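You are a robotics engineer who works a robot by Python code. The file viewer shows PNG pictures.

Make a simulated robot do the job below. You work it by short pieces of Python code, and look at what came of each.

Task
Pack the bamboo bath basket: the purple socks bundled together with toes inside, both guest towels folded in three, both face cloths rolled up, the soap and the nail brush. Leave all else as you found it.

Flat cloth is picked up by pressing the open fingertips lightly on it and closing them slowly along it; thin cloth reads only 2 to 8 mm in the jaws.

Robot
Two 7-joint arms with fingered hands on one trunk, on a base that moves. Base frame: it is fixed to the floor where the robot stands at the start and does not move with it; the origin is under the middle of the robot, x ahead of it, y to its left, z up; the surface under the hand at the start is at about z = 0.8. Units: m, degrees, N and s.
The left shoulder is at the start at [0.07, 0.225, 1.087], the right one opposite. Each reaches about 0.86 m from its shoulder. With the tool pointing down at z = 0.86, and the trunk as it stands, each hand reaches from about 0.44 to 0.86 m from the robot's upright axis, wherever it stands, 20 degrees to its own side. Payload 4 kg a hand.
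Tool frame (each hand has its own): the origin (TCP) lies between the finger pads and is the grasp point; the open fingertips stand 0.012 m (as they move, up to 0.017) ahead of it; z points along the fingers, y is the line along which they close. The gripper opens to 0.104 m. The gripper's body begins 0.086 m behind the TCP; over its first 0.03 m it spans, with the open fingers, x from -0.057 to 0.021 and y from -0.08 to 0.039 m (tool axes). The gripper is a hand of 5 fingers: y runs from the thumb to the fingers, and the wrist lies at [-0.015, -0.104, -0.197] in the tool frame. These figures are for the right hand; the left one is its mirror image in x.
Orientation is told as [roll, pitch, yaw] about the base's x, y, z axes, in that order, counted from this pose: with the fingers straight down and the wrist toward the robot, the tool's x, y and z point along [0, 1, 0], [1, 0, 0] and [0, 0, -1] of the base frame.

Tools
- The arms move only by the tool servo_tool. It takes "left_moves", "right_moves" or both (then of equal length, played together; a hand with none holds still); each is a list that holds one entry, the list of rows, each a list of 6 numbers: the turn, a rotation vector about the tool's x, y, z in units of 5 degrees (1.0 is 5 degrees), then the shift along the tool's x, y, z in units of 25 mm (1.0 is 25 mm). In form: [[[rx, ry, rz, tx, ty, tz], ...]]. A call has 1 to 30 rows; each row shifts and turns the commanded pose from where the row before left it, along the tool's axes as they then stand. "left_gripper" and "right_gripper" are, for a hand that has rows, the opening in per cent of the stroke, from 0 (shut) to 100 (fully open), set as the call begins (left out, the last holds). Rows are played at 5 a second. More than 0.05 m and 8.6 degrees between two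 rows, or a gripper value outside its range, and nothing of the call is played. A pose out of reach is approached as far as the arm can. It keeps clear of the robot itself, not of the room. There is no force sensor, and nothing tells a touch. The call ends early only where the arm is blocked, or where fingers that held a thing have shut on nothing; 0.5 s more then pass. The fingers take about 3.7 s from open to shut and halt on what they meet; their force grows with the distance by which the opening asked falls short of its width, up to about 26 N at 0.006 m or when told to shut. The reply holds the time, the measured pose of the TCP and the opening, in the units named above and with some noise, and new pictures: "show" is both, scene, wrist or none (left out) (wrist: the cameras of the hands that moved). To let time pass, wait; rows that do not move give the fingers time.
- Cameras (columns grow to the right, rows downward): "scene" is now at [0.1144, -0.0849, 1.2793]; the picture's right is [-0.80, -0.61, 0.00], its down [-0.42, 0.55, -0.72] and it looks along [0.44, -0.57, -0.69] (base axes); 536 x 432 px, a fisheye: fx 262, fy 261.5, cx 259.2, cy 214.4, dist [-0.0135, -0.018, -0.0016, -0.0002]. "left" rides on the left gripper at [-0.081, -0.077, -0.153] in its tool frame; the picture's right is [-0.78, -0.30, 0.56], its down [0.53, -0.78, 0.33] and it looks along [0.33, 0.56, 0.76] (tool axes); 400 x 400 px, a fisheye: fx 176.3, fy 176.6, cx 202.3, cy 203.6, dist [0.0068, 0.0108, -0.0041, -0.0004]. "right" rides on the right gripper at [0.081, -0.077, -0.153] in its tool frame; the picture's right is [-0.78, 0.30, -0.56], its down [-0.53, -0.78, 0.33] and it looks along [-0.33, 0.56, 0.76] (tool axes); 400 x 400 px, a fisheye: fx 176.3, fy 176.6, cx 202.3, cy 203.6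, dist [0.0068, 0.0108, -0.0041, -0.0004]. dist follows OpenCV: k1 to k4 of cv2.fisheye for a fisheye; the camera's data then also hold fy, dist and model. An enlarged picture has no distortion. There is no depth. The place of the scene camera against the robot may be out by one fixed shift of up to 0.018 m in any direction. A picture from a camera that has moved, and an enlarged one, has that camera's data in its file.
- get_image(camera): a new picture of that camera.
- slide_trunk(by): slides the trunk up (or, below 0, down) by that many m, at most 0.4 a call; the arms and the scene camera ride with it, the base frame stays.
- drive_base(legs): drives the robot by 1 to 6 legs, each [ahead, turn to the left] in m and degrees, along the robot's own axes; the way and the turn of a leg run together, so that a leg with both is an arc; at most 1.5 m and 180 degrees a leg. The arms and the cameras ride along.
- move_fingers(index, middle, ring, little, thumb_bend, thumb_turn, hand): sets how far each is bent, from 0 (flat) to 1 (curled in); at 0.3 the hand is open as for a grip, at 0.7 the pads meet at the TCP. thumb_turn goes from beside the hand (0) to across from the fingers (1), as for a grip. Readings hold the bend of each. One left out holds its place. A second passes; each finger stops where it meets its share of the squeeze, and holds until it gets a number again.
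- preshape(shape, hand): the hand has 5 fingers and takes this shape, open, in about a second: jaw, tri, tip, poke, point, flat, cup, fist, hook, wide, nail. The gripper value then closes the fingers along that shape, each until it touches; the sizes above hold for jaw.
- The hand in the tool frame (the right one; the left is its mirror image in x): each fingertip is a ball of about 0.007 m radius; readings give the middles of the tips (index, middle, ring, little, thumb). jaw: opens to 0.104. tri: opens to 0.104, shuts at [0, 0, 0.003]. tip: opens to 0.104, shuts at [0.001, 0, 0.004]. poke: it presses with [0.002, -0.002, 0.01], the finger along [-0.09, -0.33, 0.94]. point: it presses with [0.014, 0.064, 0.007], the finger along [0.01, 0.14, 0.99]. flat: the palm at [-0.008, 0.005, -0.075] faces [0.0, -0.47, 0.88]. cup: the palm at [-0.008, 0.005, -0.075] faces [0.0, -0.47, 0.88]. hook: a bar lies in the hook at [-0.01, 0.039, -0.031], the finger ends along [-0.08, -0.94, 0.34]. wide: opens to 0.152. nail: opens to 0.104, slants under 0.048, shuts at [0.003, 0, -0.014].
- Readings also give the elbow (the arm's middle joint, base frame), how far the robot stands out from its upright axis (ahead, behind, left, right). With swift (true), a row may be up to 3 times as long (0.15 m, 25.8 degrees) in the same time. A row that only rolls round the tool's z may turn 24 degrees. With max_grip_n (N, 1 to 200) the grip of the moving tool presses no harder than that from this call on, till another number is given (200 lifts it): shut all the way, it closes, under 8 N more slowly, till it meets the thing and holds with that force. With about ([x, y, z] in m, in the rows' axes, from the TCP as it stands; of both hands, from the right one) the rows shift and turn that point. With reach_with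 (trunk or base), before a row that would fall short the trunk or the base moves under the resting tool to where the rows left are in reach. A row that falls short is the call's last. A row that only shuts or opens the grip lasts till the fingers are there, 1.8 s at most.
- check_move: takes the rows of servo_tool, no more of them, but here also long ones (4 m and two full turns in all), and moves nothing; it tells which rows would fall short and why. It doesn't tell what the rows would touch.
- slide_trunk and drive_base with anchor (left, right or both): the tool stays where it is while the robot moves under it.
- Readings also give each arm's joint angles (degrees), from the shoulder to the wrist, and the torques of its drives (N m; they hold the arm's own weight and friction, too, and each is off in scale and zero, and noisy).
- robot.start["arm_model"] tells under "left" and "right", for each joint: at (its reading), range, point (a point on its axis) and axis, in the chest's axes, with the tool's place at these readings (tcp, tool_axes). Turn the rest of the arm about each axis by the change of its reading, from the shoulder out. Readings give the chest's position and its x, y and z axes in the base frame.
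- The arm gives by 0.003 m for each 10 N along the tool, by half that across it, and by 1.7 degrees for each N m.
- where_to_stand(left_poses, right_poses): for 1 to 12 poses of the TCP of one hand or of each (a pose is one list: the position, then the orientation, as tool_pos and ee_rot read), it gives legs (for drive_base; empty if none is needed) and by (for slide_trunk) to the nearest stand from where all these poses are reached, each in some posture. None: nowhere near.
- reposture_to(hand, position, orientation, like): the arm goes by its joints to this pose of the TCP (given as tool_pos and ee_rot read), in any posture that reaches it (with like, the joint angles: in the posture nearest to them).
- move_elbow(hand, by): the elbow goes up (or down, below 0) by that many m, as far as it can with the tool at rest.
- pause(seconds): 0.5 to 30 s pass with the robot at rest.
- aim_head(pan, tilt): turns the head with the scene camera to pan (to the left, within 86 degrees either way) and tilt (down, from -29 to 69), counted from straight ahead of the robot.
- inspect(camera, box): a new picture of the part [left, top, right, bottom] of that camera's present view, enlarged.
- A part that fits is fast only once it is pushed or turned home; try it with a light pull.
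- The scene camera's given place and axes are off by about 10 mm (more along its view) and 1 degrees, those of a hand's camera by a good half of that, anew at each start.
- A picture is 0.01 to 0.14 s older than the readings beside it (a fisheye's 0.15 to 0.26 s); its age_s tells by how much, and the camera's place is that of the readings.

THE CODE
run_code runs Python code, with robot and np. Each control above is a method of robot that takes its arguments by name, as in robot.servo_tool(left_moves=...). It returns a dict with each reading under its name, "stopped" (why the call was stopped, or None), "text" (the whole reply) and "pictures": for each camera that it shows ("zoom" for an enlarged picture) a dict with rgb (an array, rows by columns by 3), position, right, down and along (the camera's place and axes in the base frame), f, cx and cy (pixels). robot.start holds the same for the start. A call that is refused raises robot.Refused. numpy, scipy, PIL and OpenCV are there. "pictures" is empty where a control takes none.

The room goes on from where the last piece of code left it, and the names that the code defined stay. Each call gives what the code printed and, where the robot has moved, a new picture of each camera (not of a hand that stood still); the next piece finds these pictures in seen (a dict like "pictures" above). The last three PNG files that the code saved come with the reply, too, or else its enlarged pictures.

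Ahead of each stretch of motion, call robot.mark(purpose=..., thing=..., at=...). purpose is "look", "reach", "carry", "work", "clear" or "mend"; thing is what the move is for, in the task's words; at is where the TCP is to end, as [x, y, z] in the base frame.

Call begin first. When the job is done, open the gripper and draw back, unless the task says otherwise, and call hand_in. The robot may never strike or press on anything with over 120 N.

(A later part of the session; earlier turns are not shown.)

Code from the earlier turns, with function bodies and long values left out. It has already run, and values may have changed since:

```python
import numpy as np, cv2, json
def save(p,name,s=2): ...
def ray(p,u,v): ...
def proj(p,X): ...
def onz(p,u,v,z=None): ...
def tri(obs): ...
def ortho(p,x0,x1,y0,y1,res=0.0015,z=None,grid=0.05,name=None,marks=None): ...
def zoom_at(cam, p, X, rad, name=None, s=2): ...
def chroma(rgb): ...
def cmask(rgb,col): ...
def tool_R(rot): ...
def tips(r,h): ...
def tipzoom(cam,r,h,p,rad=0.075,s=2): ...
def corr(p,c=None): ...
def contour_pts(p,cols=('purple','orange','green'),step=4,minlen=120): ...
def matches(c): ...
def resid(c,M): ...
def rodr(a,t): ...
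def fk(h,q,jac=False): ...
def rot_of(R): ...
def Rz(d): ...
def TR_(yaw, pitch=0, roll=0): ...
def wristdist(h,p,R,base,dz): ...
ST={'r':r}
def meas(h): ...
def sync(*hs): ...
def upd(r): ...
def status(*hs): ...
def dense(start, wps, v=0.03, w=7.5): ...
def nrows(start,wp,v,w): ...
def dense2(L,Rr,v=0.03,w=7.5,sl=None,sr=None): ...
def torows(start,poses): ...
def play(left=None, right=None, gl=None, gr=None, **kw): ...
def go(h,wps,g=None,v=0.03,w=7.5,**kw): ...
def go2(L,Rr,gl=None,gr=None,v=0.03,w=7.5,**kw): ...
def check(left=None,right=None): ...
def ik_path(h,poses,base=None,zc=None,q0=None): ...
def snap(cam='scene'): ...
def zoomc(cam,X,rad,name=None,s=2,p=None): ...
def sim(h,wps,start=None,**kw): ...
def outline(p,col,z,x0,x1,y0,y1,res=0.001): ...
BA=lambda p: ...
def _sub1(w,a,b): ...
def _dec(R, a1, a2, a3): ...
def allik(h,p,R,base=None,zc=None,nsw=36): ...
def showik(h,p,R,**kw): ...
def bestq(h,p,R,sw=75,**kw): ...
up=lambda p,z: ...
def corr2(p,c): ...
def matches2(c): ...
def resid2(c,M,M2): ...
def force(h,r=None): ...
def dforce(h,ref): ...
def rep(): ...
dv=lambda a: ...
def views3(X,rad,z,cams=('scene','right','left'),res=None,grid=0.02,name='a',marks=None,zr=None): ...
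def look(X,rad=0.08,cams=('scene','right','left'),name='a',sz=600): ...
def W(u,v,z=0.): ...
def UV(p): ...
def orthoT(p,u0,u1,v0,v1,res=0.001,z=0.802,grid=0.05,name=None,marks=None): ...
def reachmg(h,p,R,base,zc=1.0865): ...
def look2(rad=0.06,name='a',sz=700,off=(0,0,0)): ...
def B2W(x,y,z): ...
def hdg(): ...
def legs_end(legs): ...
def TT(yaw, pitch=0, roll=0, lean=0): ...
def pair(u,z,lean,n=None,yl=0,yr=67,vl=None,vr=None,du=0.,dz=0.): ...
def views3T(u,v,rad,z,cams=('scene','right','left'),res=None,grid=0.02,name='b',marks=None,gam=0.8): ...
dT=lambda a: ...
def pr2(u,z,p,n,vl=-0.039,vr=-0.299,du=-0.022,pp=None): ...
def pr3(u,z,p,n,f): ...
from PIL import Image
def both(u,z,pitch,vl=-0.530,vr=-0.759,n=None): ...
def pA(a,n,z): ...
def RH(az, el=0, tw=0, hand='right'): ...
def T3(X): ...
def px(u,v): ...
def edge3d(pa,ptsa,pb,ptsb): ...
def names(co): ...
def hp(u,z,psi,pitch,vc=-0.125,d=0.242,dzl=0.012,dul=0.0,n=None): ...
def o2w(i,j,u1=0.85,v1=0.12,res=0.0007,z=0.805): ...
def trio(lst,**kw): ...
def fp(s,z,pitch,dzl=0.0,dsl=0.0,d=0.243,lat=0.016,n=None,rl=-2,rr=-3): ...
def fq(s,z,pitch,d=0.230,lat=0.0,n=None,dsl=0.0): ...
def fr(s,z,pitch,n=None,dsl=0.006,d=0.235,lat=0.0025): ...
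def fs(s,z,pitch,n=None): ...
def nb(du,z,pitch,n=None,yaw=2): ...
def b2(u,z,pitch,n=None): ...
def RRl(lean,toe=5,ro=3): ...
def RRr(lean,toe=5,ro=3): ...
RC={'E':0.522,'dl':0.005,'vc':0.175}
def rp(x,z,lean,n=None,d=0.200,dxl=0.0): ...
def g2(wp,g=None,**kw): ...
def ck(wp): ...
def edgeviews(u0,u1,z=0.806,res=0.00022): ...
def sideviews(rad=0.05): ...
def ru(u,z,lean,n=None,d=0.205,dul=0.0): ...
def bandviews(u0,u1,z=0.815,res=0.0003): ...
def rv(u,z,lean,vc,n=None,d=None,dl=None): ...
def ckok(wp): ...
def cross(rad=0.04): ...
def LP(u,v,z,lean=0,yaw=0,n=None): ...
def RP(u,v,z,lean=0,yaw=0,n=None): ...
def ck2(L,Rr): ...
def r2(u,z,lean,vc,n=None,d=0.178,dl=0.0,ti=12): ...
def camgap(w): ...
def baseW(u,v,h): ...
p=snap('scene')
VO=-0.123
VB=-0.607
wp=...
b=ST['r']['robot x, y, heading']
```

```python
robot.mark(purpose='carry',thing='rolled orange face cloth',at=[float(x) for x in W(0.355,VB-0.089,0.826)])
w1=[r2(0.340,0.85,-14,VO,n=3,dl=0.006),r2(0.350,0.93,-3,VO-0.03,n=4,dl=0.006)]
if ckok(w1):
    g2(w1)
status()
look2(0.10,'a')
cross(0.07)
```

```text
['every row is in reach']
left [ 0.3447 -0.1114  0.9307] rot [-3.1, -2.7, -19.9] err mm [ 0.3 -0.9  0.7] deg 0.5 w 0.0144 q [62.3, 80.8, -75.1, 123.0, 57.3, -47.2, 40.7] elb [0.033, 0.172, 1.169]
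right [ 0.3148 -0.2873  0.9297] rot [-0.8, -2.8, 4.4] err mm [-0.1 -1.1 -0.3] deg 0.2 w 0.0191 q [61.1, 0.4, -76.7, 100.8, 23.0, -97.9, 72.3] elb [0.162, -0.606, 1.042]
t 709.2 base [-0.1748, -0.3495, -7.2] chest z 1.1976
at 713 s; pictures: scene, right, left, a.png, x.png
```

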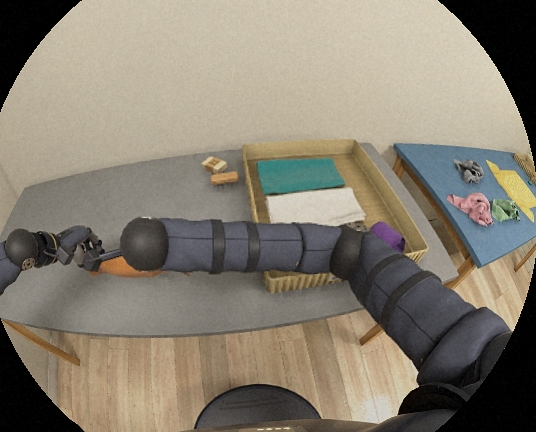

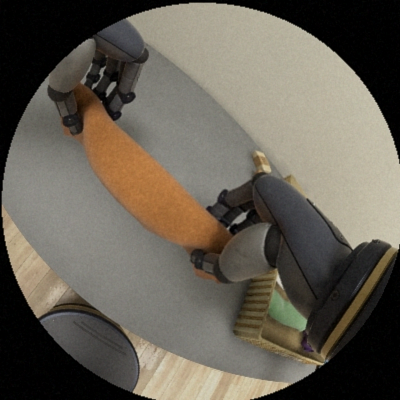

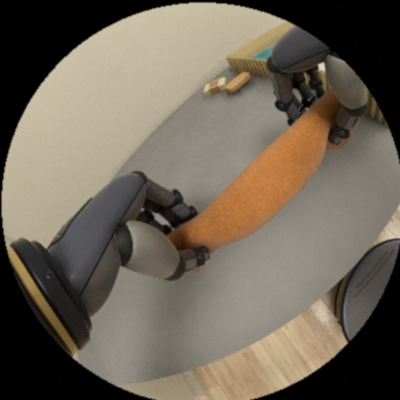

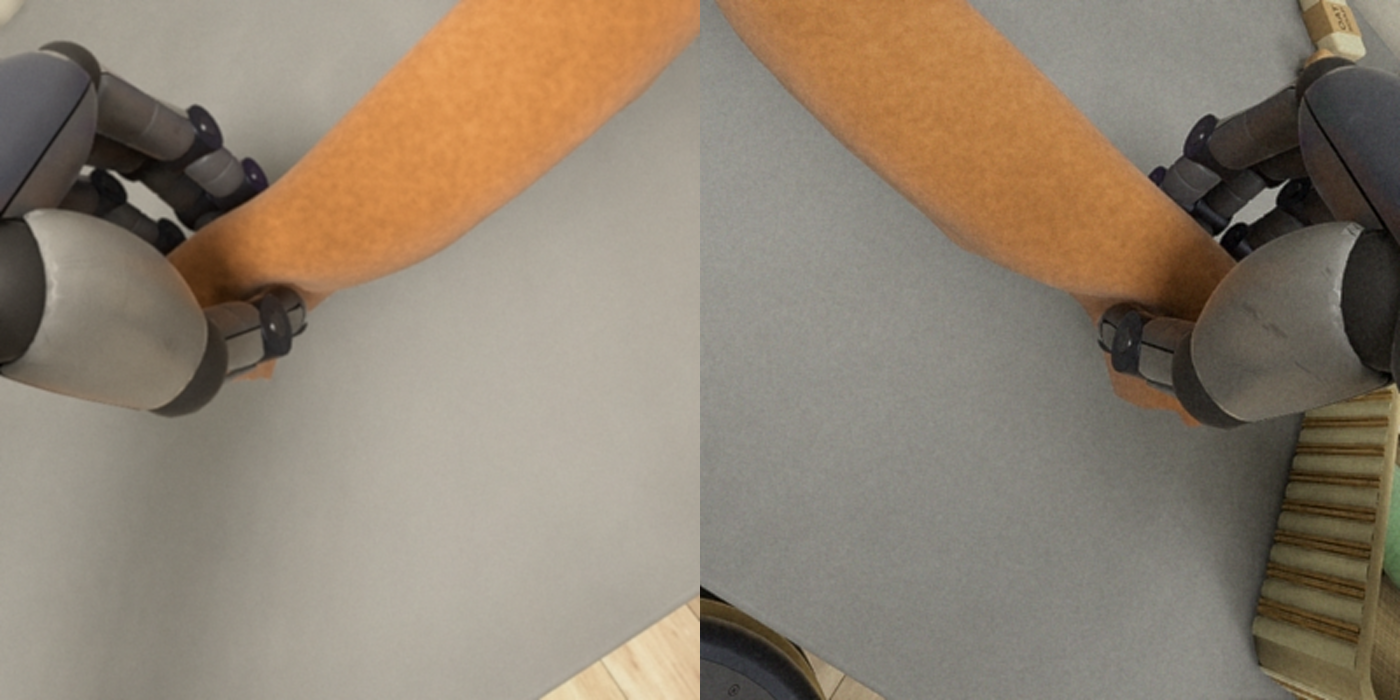

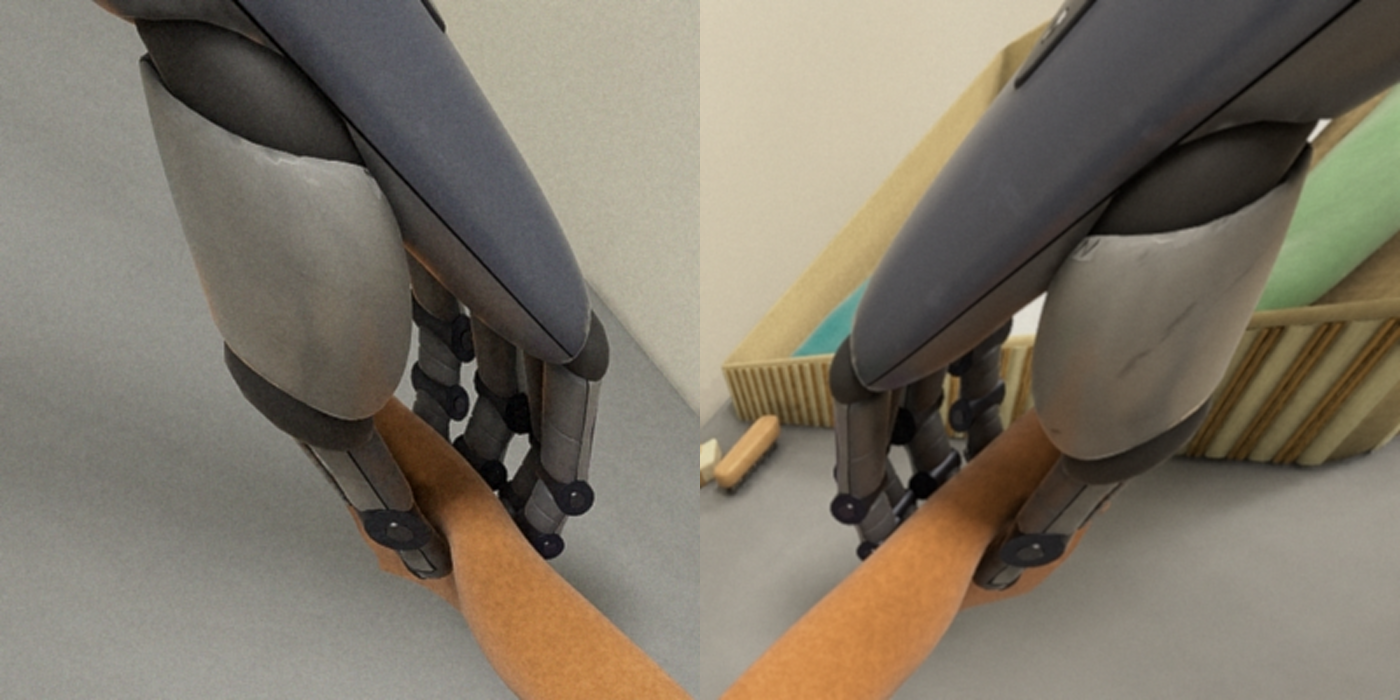

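```python
w2=[r2(0.365,0.948,0,-0.26,dl=0.005),r2(0.38,0.95,5,-0.50,dl=0.004),r2(0.382,0.93,10,VB,dl=0.004)]
if ckok(w2):
    g2(w2,v=0.03)
status()
RC['vc']=VB
look2(0.12,'a')
cross(0.08)
p=snap('scene'); Image.fromarray(p['rgb']).resize((1072,864),Image.BICUBIC).save('s.png')
```

```text
['every row is in reach']
left [ 0.3141 -0.5649  0.9303] rot [-6.2, 9.9, -19.9] err mm [-0.  -0.4  0.3] deg 0.2 w 0.0129 q [71.6, -0.4, -78.7, 84.7, 46.9, -84.2, 70.9] elb [0.236, -0.201, 1.098]
right [ 0.2873 -0.7411  0.9296] rot [1.9, 9.7, 4.3] err mm [ 0.7 -0.7 -0.4] deg 0.3 w 0.0191 q [48.9, 69.4, -51.1, 110.7, 67.1, -68.9, 26.9] elb [-0.062, -0.901, 1.122]
t 720.6 base [-0.1748, -0.3495, -7.2] chest z 1.1984
at 721 s; pictures: scene, right, left, a.png, x.png, s.png
```

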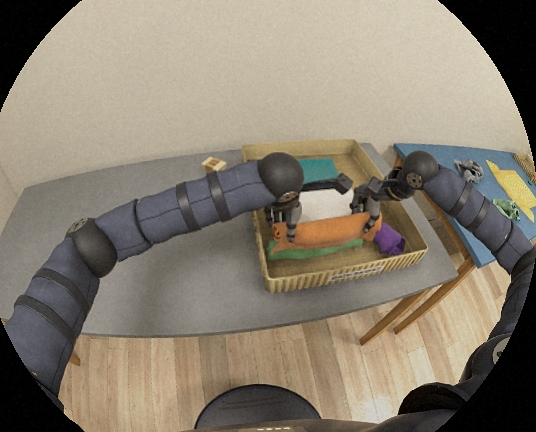

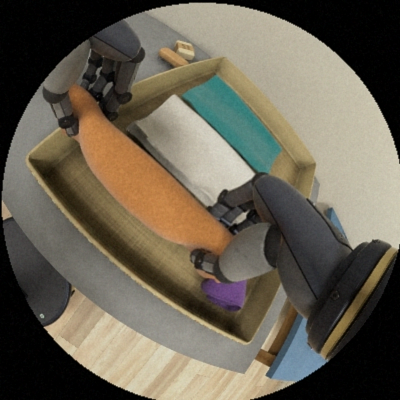

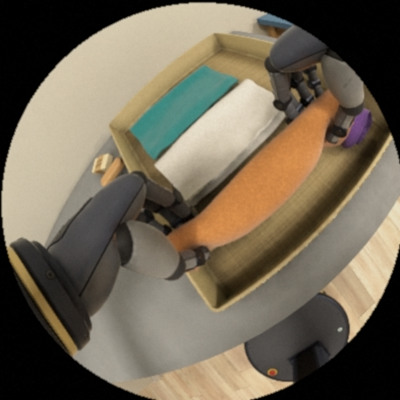

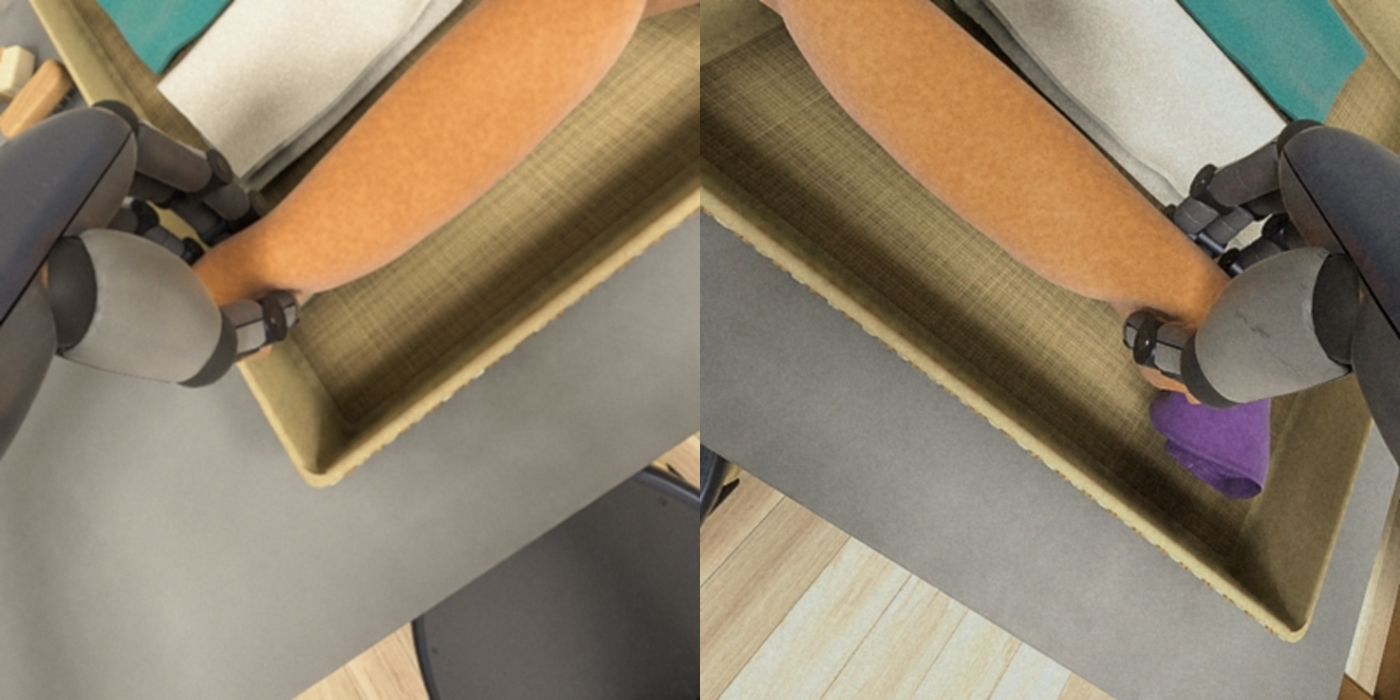

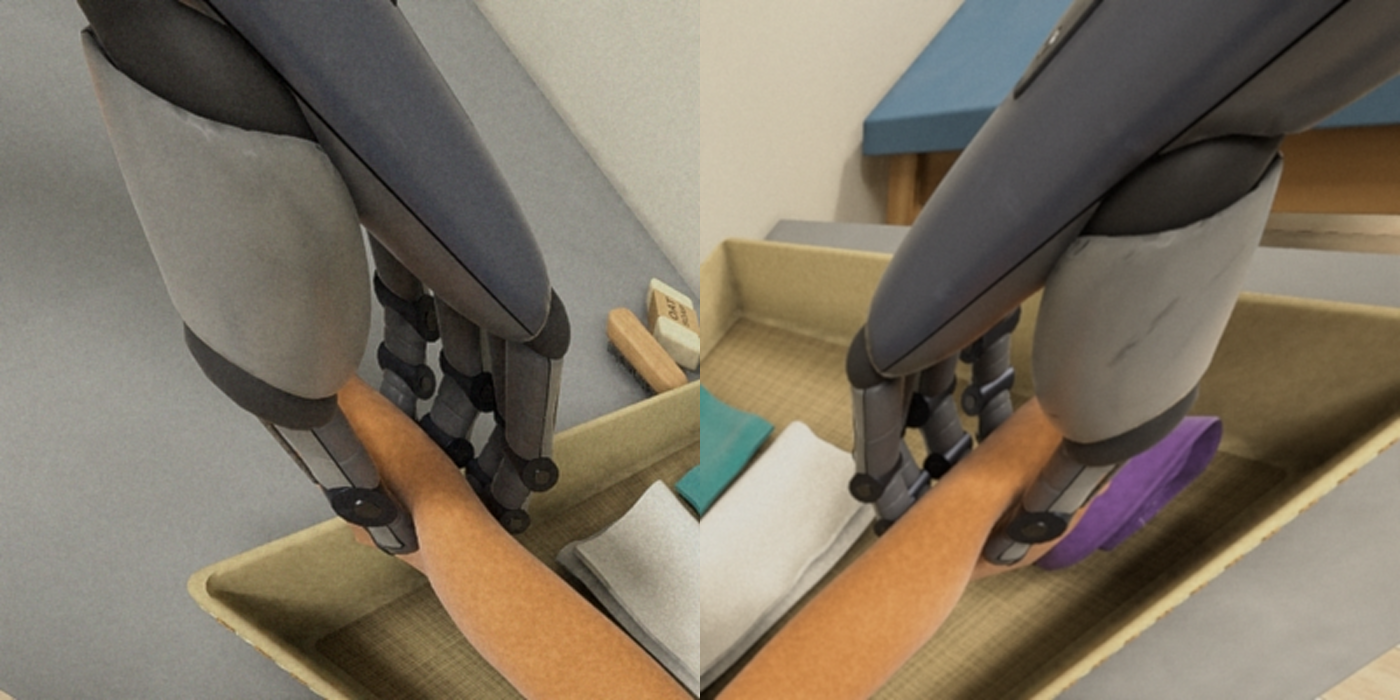

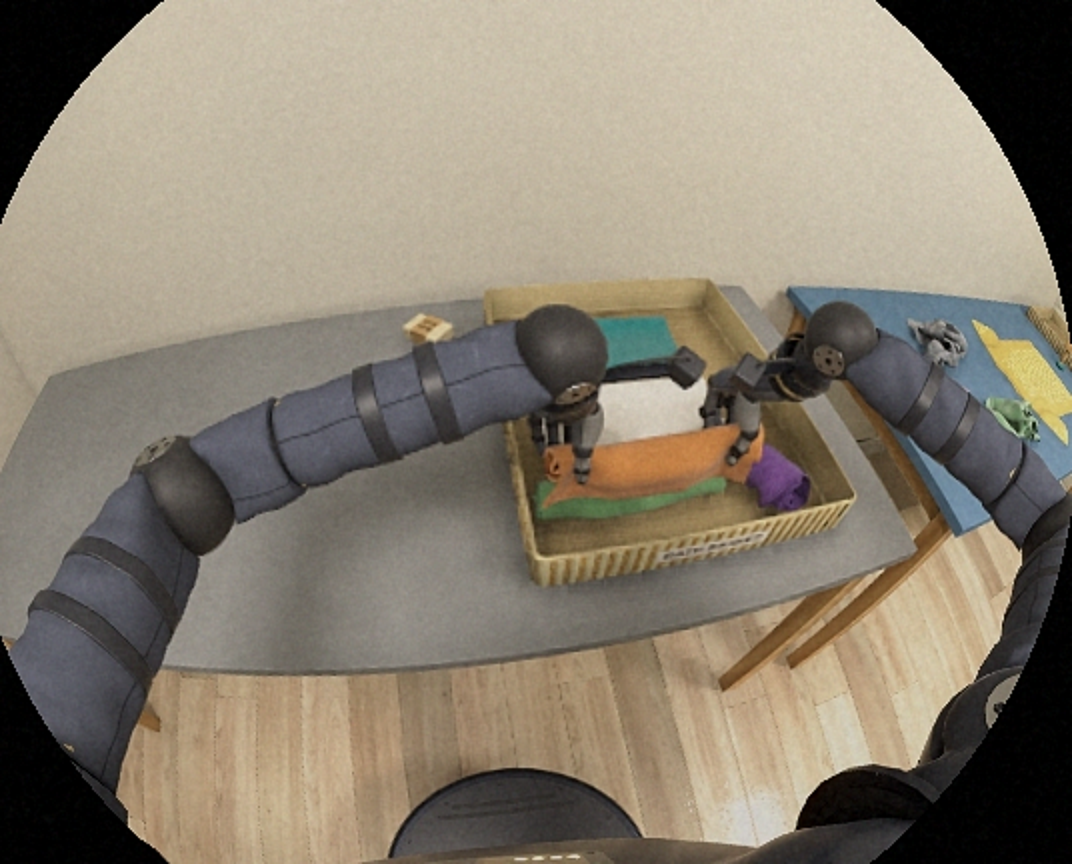

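```python
z=zoomc('scene',W(0.37,-0.60,0.91),0.19,'z1')
z2=zoomc('scene',W(0.36,-0.49,0.915),0.06,'z2')
z3=zoomc('scene',W(0.36,-0.71,0.915),0.06,'z3')
for h in ('left','right'): print(h,[np.round(T3(t),3) for t in tips(ST['r'],h)])
```

```text
left [array([ 0.397, -0.528,  0.924]), array([ 0.4  , -0.511,  0.924]), array([ 0.398, -0.493,  0.927]), array([ 0.405, -0.478,  0.937]), array([ 0.369, -0.516,  0.93 ])]
right [array([ 0.396, -0.687,  0.923]), array([ 0.4  , -0.704,  0.923]), array([ 0.398, -0.721,  0.927]), array([ 0.405, -0.736,  0.938]), array([ 0.366, -0.7  ,  0.93 ])]
at 721 s; pictures: z1.png, z2.png, z3.png
```

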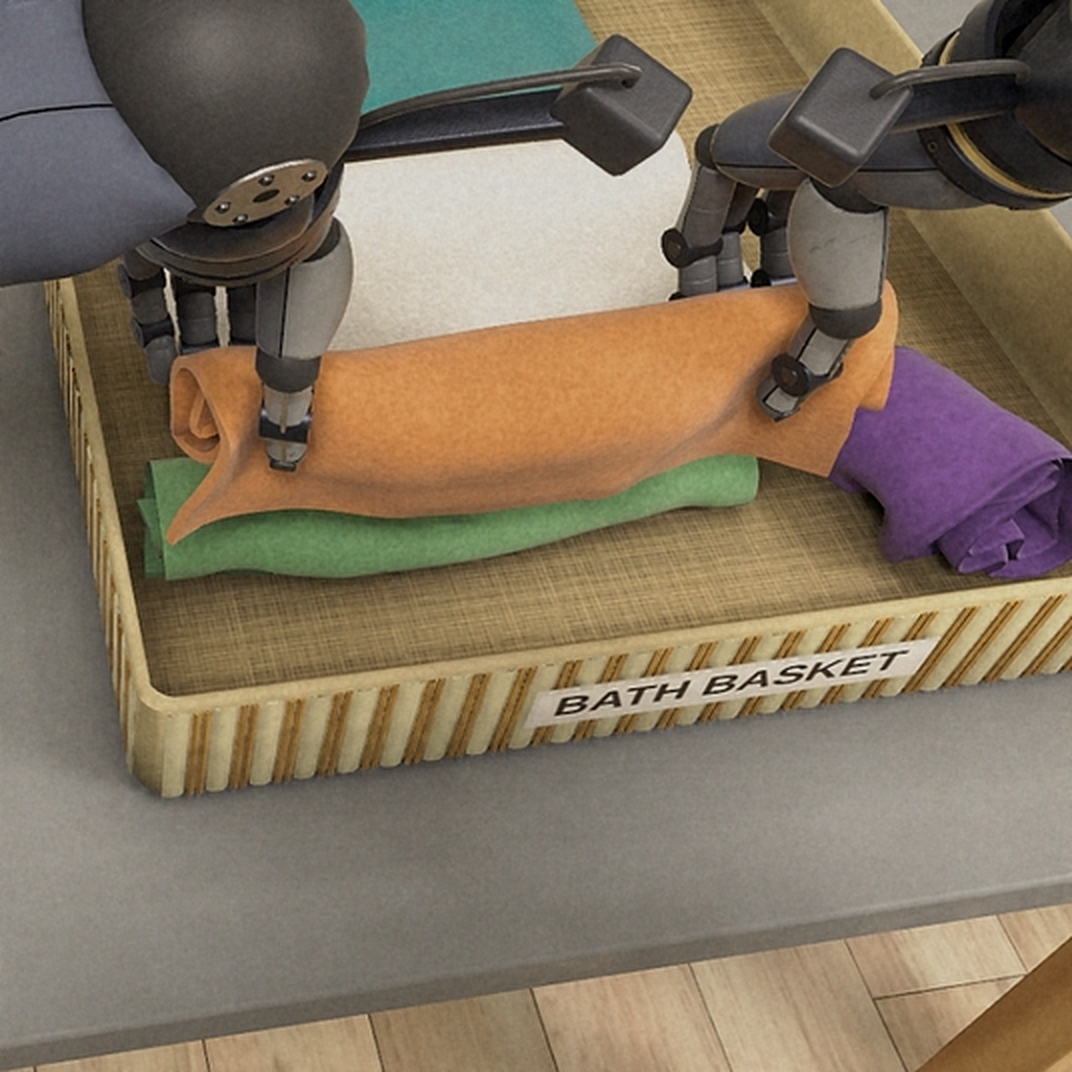

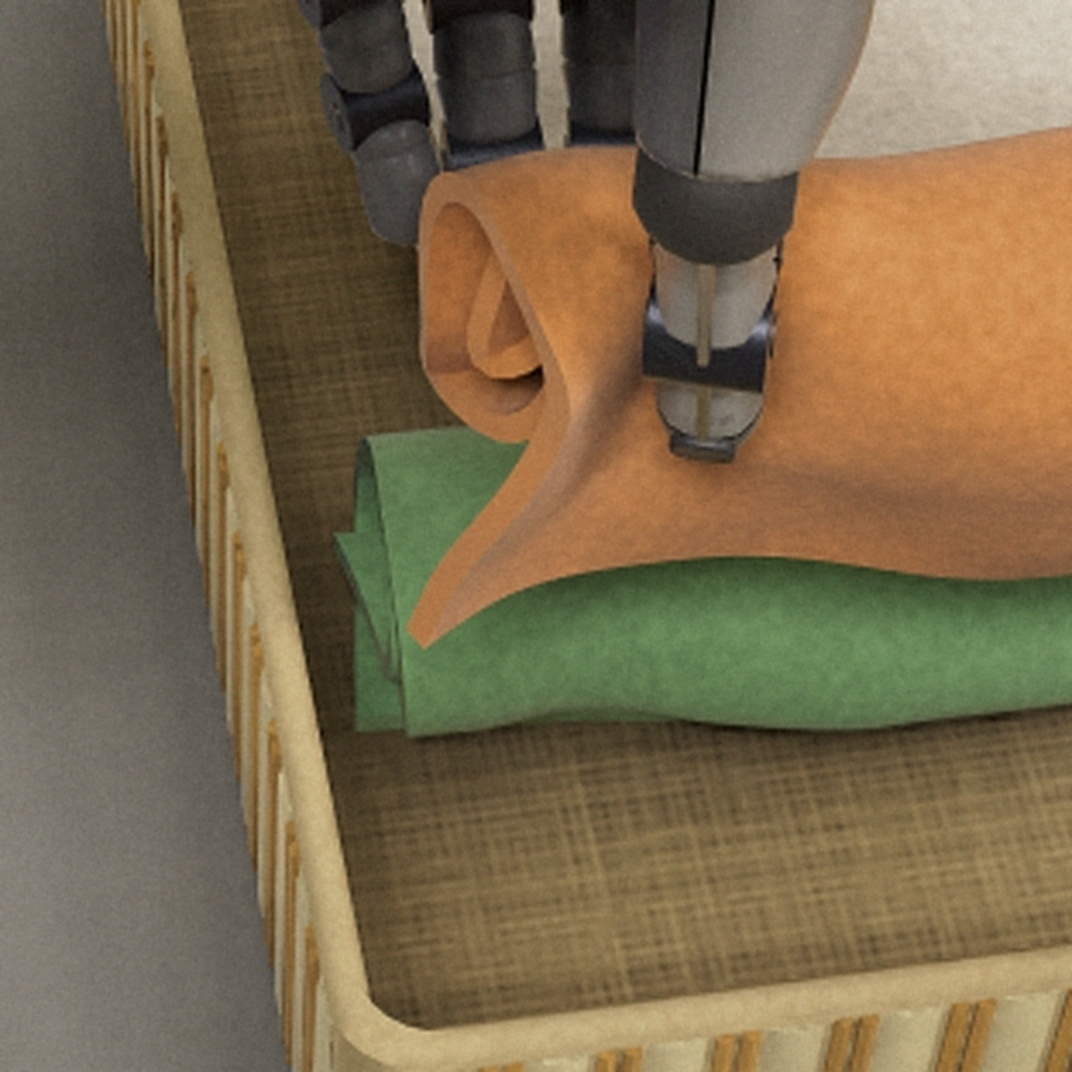

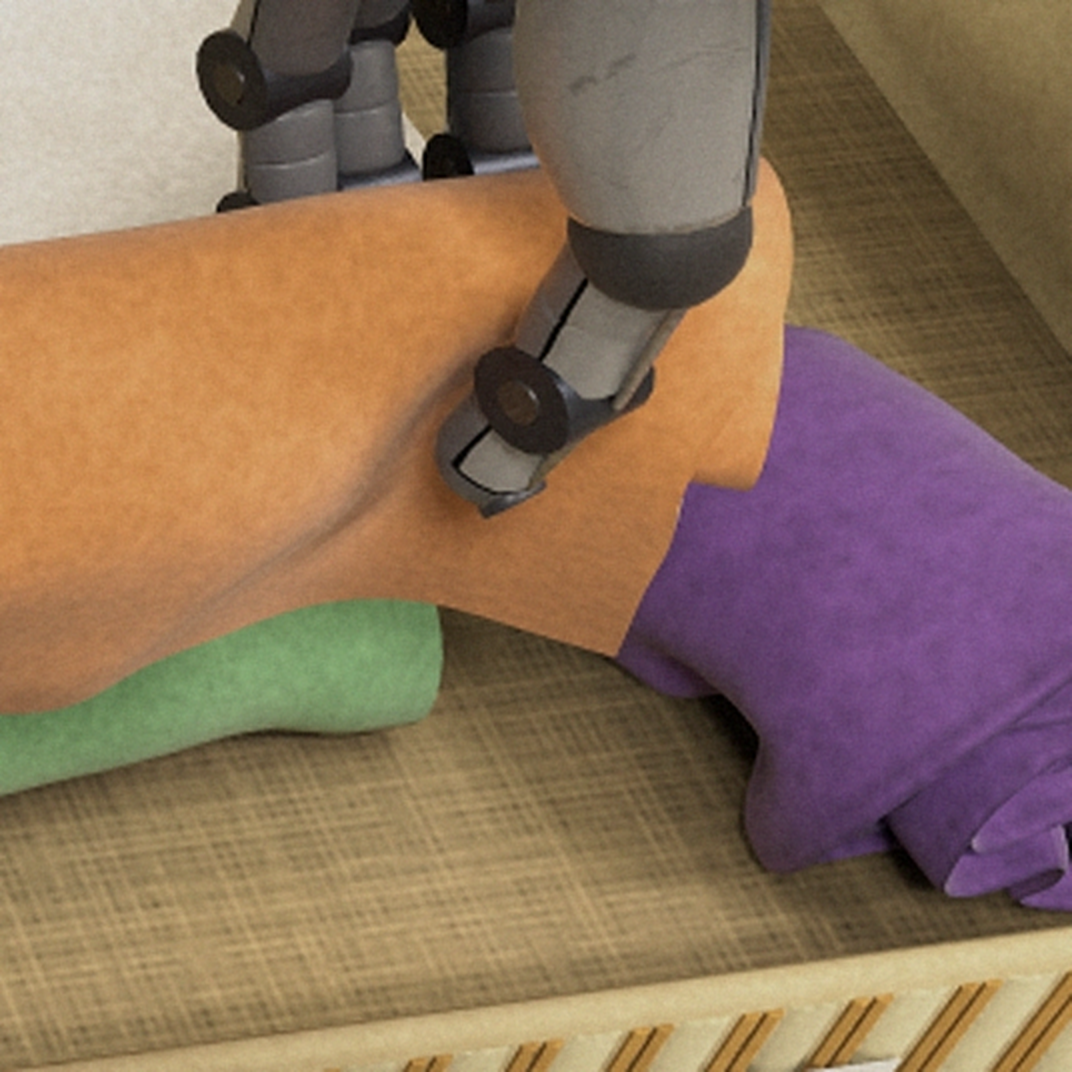

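```python
zl=zoomc('left',W(0.36,-0.49,0.905),0.05,'zl')
zr=zoomc('right',W(0.36,-0.49,0.905),0.05,'zr')
zr2=zoomc('right',W(0.36,-0.73,0.905),0.05)
zl2=zoomc('left',W(0.36,-0.73,0.905),0.05)
Image.fromarray(np.hstack([cv2.resize(i['rgb'],(800,800),interpolation=cv2.INTER_CUBIC) for i in (zl2,zr2)])).save('zz.png')
print(zl['rgb'].shape,z2['rgb'].shape)
```

```text
(400, 400, 3) (536, 536, 3)
at 721 s; pictures: zl.png, zr.png, zz.png
```

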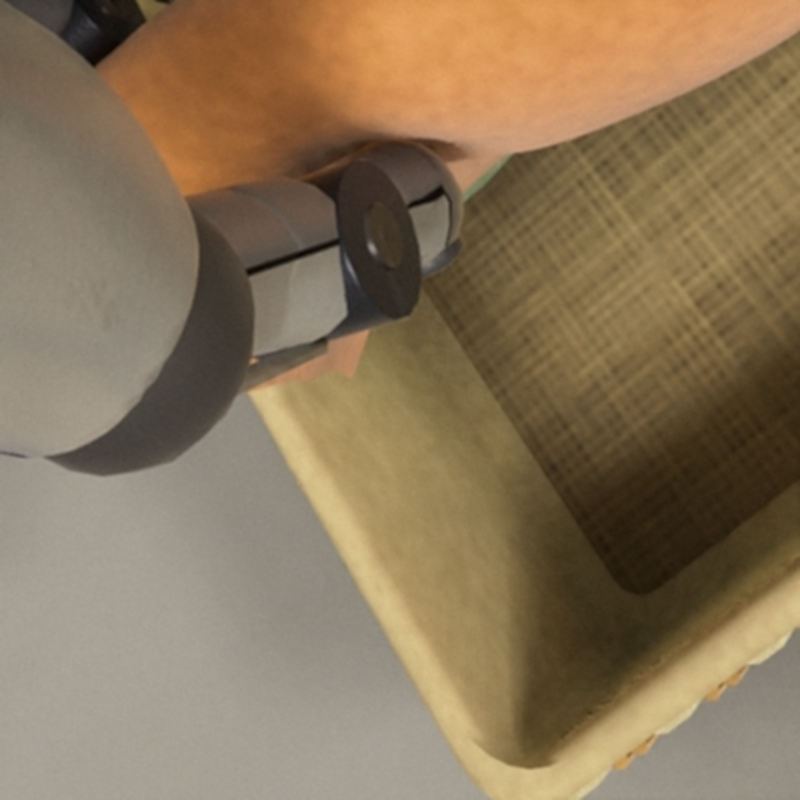

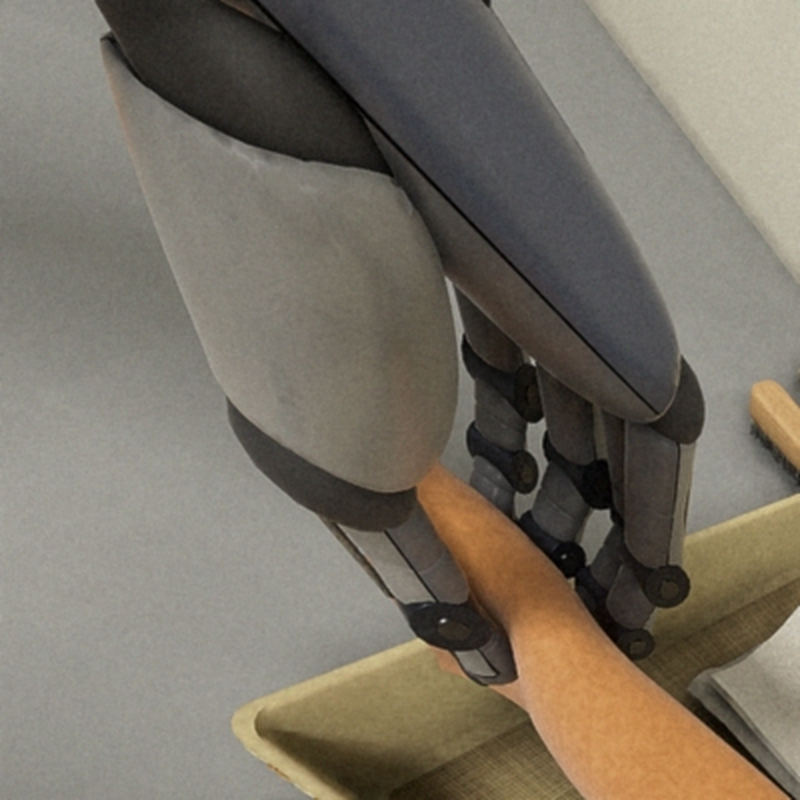

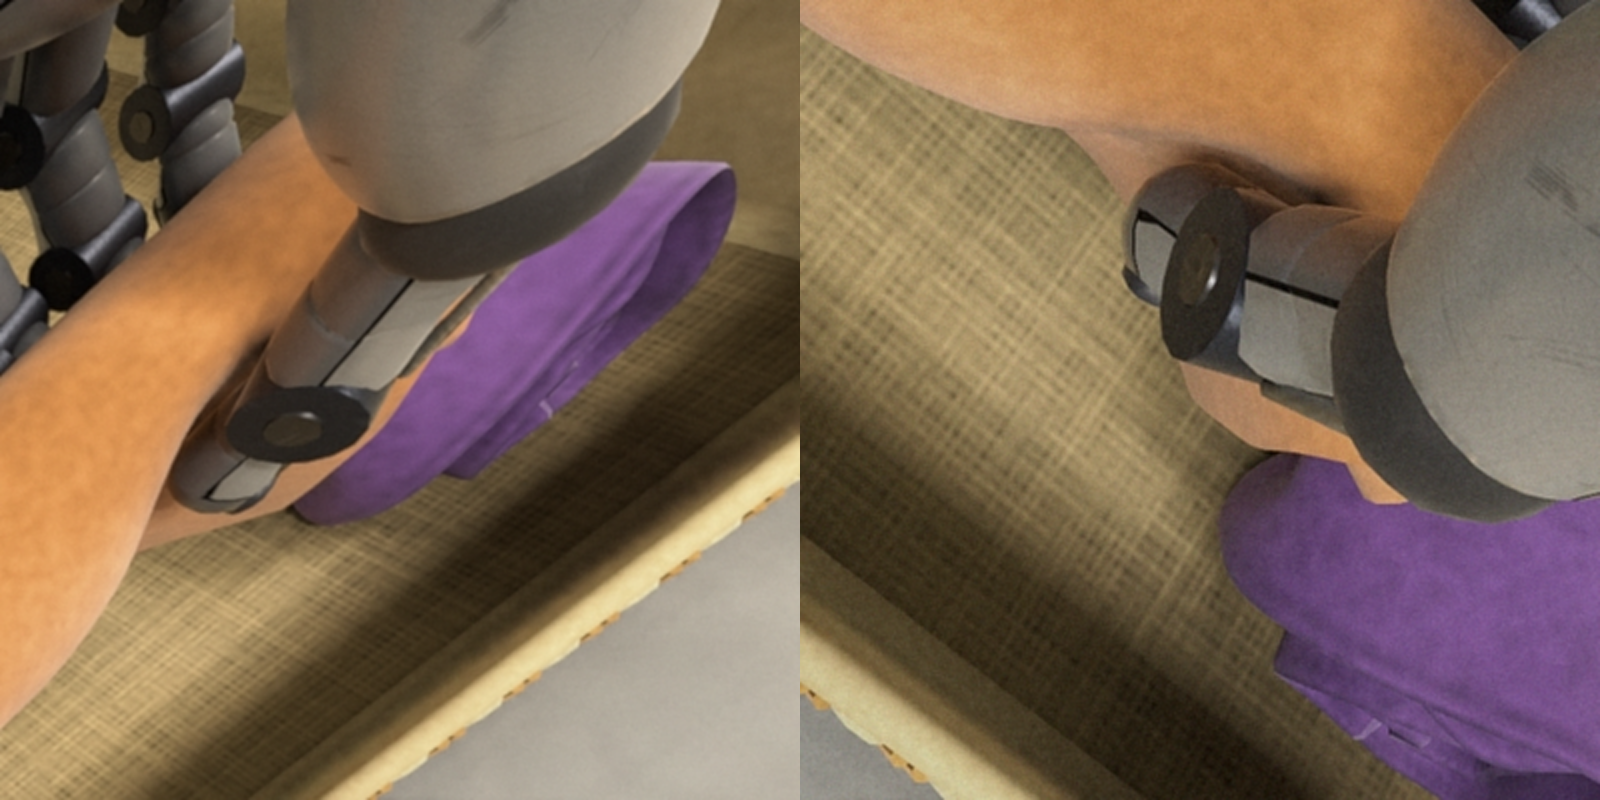

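```python
X,e=tri([(zl,*px(352,376)),(zr,*px(440,668))]); print('L corner',np.round(T3(X),4),e)
X,e=tri([(zl,*px(352,376)),(zr,*px(440,668)),(z2,*px(420,645))]); print('L corner 3',np.round(T3(X),4),e)
X,e=tri([(zl,*px(455,255)),(zr,*px(487,683)),(z2,*px(703,452))]); print('L thumb nail',np.round(T3(X),4),e)
X,e=tri([(zr2,*px(1255-800,445)),(z3,*px(615,655))]); print('R corner',np.round(T3(X),4),e)
X,e=tri([(zr2,*px(1375-800,500)),(z3,*px(755,488))]); print('R stick-out',np.round(T3(X),4),e)
print('floor corner L',np.round(T3(onz(zl,*px(640,597),0.807)),4),'rim inner corner',np.round(T3(onz(zl,*px(530,767),0.872)),4))
print('rim inner (right cam)',np.round(T3(onz(zr,*px(258,718),0.872)),4))
print('rim inner R',np.round(T3(onz(zr2,*px(900-800,610),0.872)),4),np.round(T3(onz(zr2,*px(1130-800,790),0.872)),4))
print('socks left edge',np.round(T3(onz(zr2,*px(1222-800,530),0.83)),4),np.round(T3(onz(zr2,*px(1278-800,670),0.815)),4))
# thumb outline in the right tool's y-z plane from the left camera
def onplane(p,u,v,P0,n):
    d=ray(p,u,v); t=((P0-p['position'])@n)/(d@n); return p['position']+d*t
P,Rm=meas('left')
for nm,q in [('nail',(487,685)),('IP back',(403,612)),('MCP lower',(325,518)),('dark',(255,470)),('thenar low',(226,400)),('thenar mid',(160,250)),('thenar top',(102,45)),('idx DIP',(655,640)),('idx PIP',(690,585)),('idx MCP',(705,400))]:
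    X=onplane(zr,*px(*q),P,Rm[:,0]); print(nm,np.round(Rm.T@(X-P),4),np.round(T3(X),4))
```

```text
L corner [ 0.3661 -0.4747  0.8784] [array([0.4, 0.6]), array([ 0.2, -0.1])]
L corner 3 [ 0.3661 -0.4748  0.8786] [array([0.4, 0.5]), array([ 0.2, -0.2]), array([0.1, 0.2])]
L thumb nail [ 0.3629 -0.5146  0.9212] [array([-3.4, -6.5]), array([-2.2, -0.8]), array([2.3, 4. ])]
R corner [ 0.3611 -0.7455  0.8753] [array([-15.4, -17. ]), array([22. , -4.2])]
R stick-out [ 0.3561 -0.7424  0.9224] [array([-4.7, -4.4]), array([ 5.2, -1.6])]
floor corner L [ 0.316  -0.4676  0.807 ] rim inner corner [ 0.3095 -0.4636  0.872 ]
rim inner (right cam) [ 0.3122 -0.4618  0.872 ]
rim inner R [ 0.3151 -0.7216  0.872 ] [ 0.3146 -0.7651  0.872 ]
socks left edge [ 0.3536 -0.7811  0.83  ] [ 0.3428 -0.8144  0.815 ]
nail [-0.     -0.0206  0.0147] [ 0.3634 -0.5151  0.9194]
IP back [ 0.     -0.0341 -0.0144] [ 0.356  -0.5102  0.9502]
MCP lower [ 0.     -0.0403 -0.0378] [ 0.3545 -0.5073  0.9742]
dark [ 0.     -0.0467 -0.046 ] [ 0.3499 -0.5054  0.9834]
thenar low [-0.     -0.0454 -0.0569] [ 0.3531 -0.5049  0.9938]
thenar mid [-0.     -0.0438 -0.0743] [ 0.358  -0.5041  1.0106]
thenar top [ 0.     -0.0396 -0.0917] [ 0.3654 -0.5038  1.0269]
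idx DIP [0.     0.0398 0.0037] [ 0.4237 -0.527   0.9198]
idx PIP [-0.      0.0522 -0.0205] [ 0.4402 -0.5279  0.9414]
idx MCP [-0.      0.0478 -0.0763] [ 0.4466 -0.5232  0.9968]
at 721 s; pictures: none, as the robot has not moved
```

```python
VB=-0.610
ref={h:force(h)[1] for h in ('left','right')}
w3=[r2(0.425,0.925,3,VB,n=3,dl=0.003),r2(0.445,0.905,0,VB,n=2,dl=0.003),r2(0.435,0.889,0,VB,n=2,dl=0.003),r2(0.39,0.870,0,VB,n=4,dl=0.003),r2(0.368,0.856,3,VB,n=3,dl=0.003)]
if ckok(w3):
    g2(w3)
rep()
z=zoomc('scene',W(0.36,-0.60,0.84),0.19,'z1')
look2(0.10,'a')
cross(0.07)
```

```text
['every row is in reach']
left z 0.8561 err [-0.3 -0.7  0.1] F [1.7 0.3 0.8] tipz [0.8446 0.8441 0.8473] w 0.0129 [-4.8, 3.3, -19.5]
right z 0.8551 err [ 0.5 -1.4 -0.9] F [ 3.2  0.8 -1.2] tipz [0.8431 0.8436 0.8467] w 0.0191 [0.8, 2.6, 4.2]
at 724 s; pictures: scene, right, left, z1.png, a.png, x.png
```

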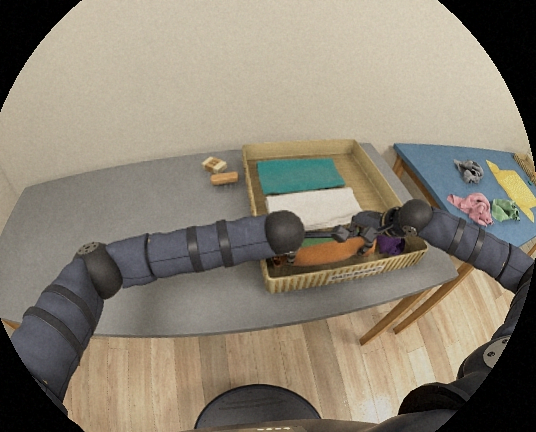

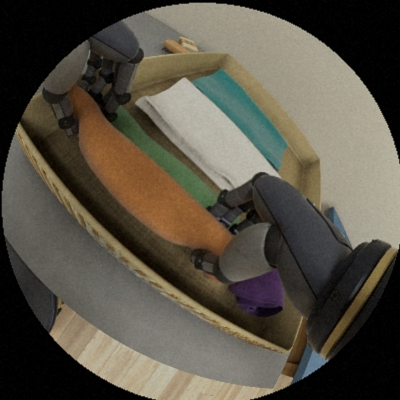

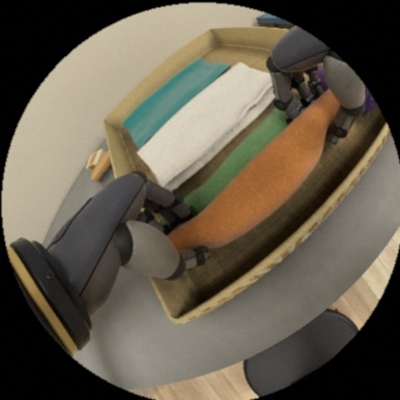

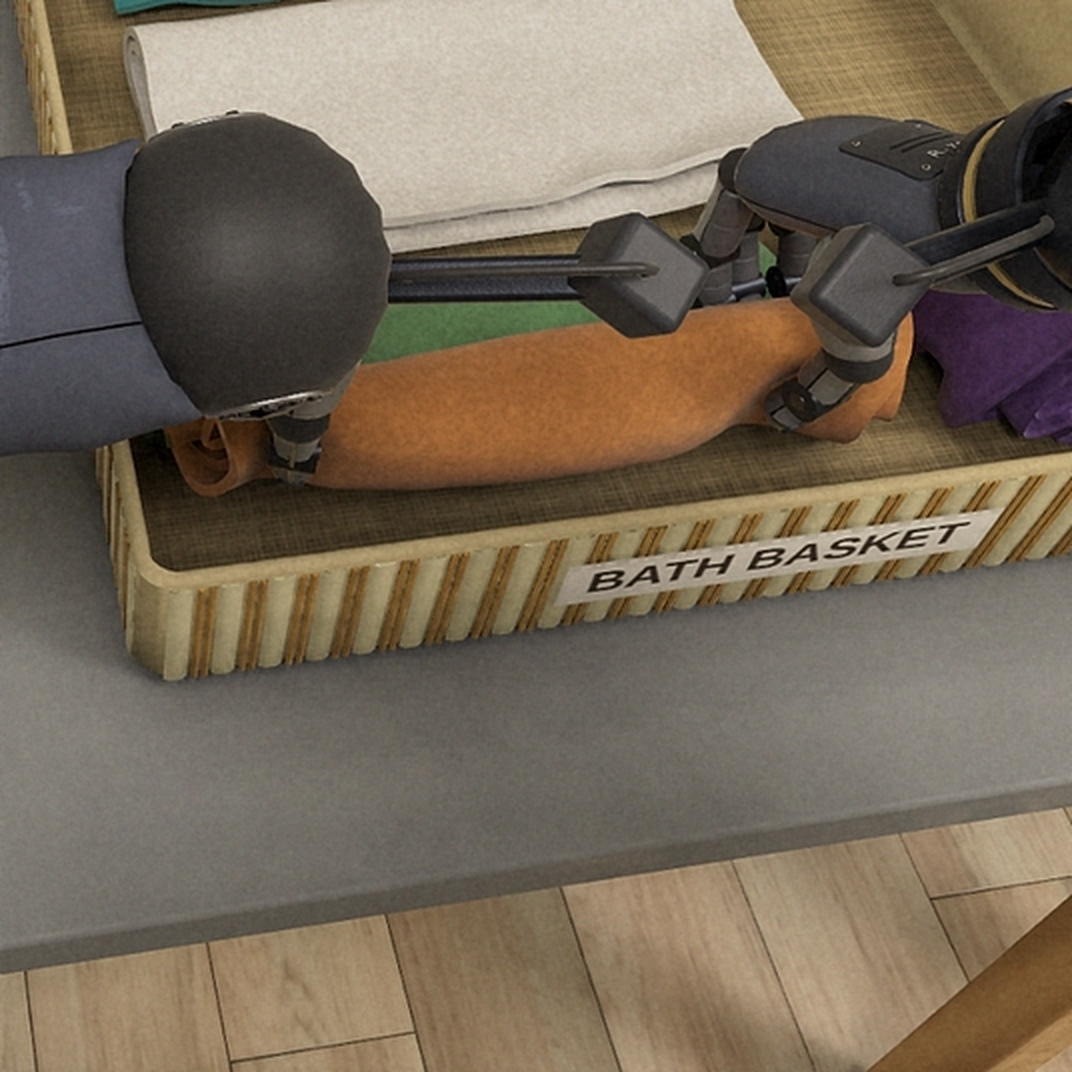

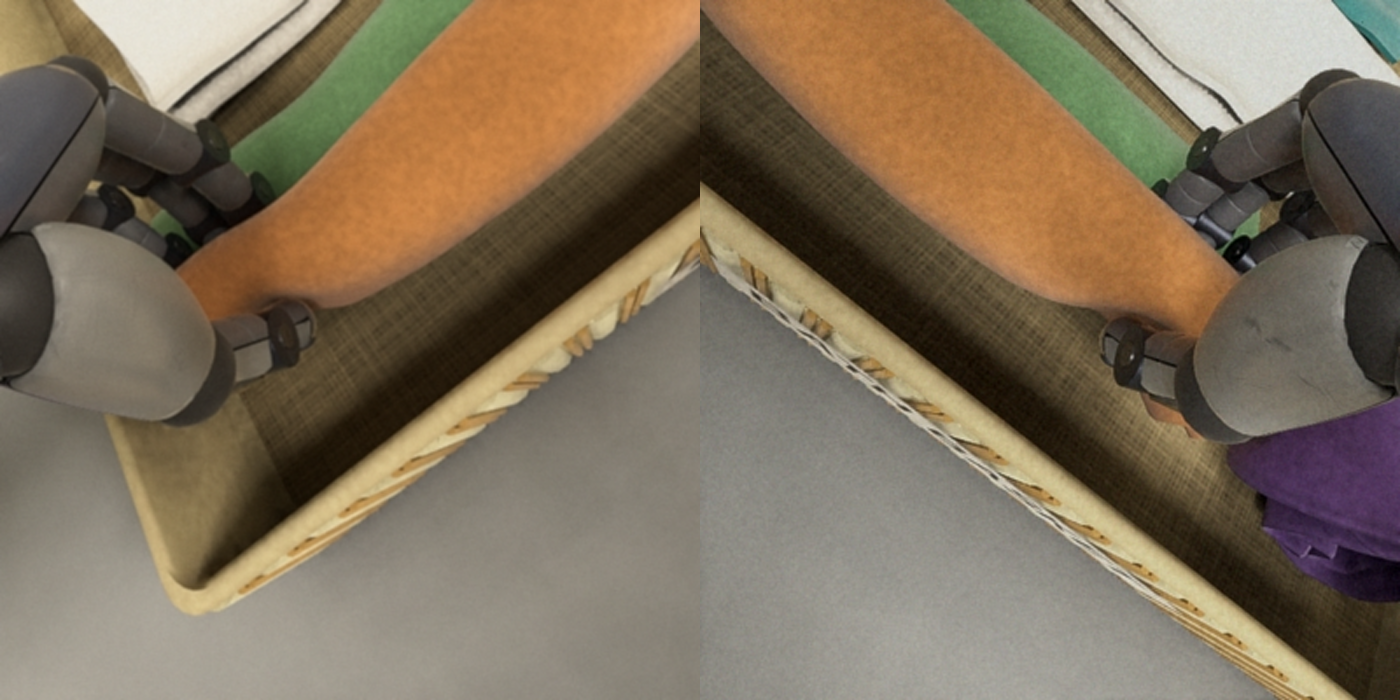

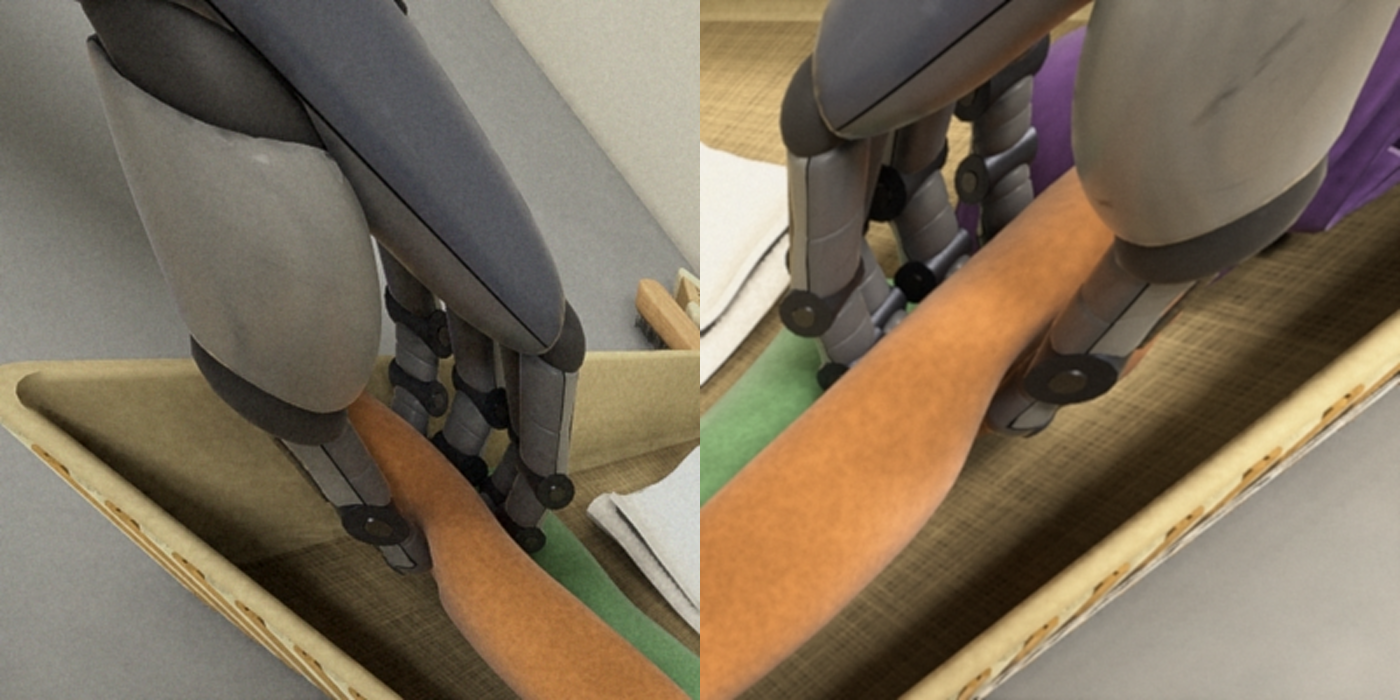

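```python
RC['vc']=VB
bandviews(0.29,0.50,z=0.825)
zl=zoomc('left',W(0.33,-0.52,0.86),0.06,'zl'); zr2=zoomc('right',W(0.33,-0.70,0.86),0.06,'zr')
```

```text
at 724 s; pictures: bv.png, zl.png, zr.png
```

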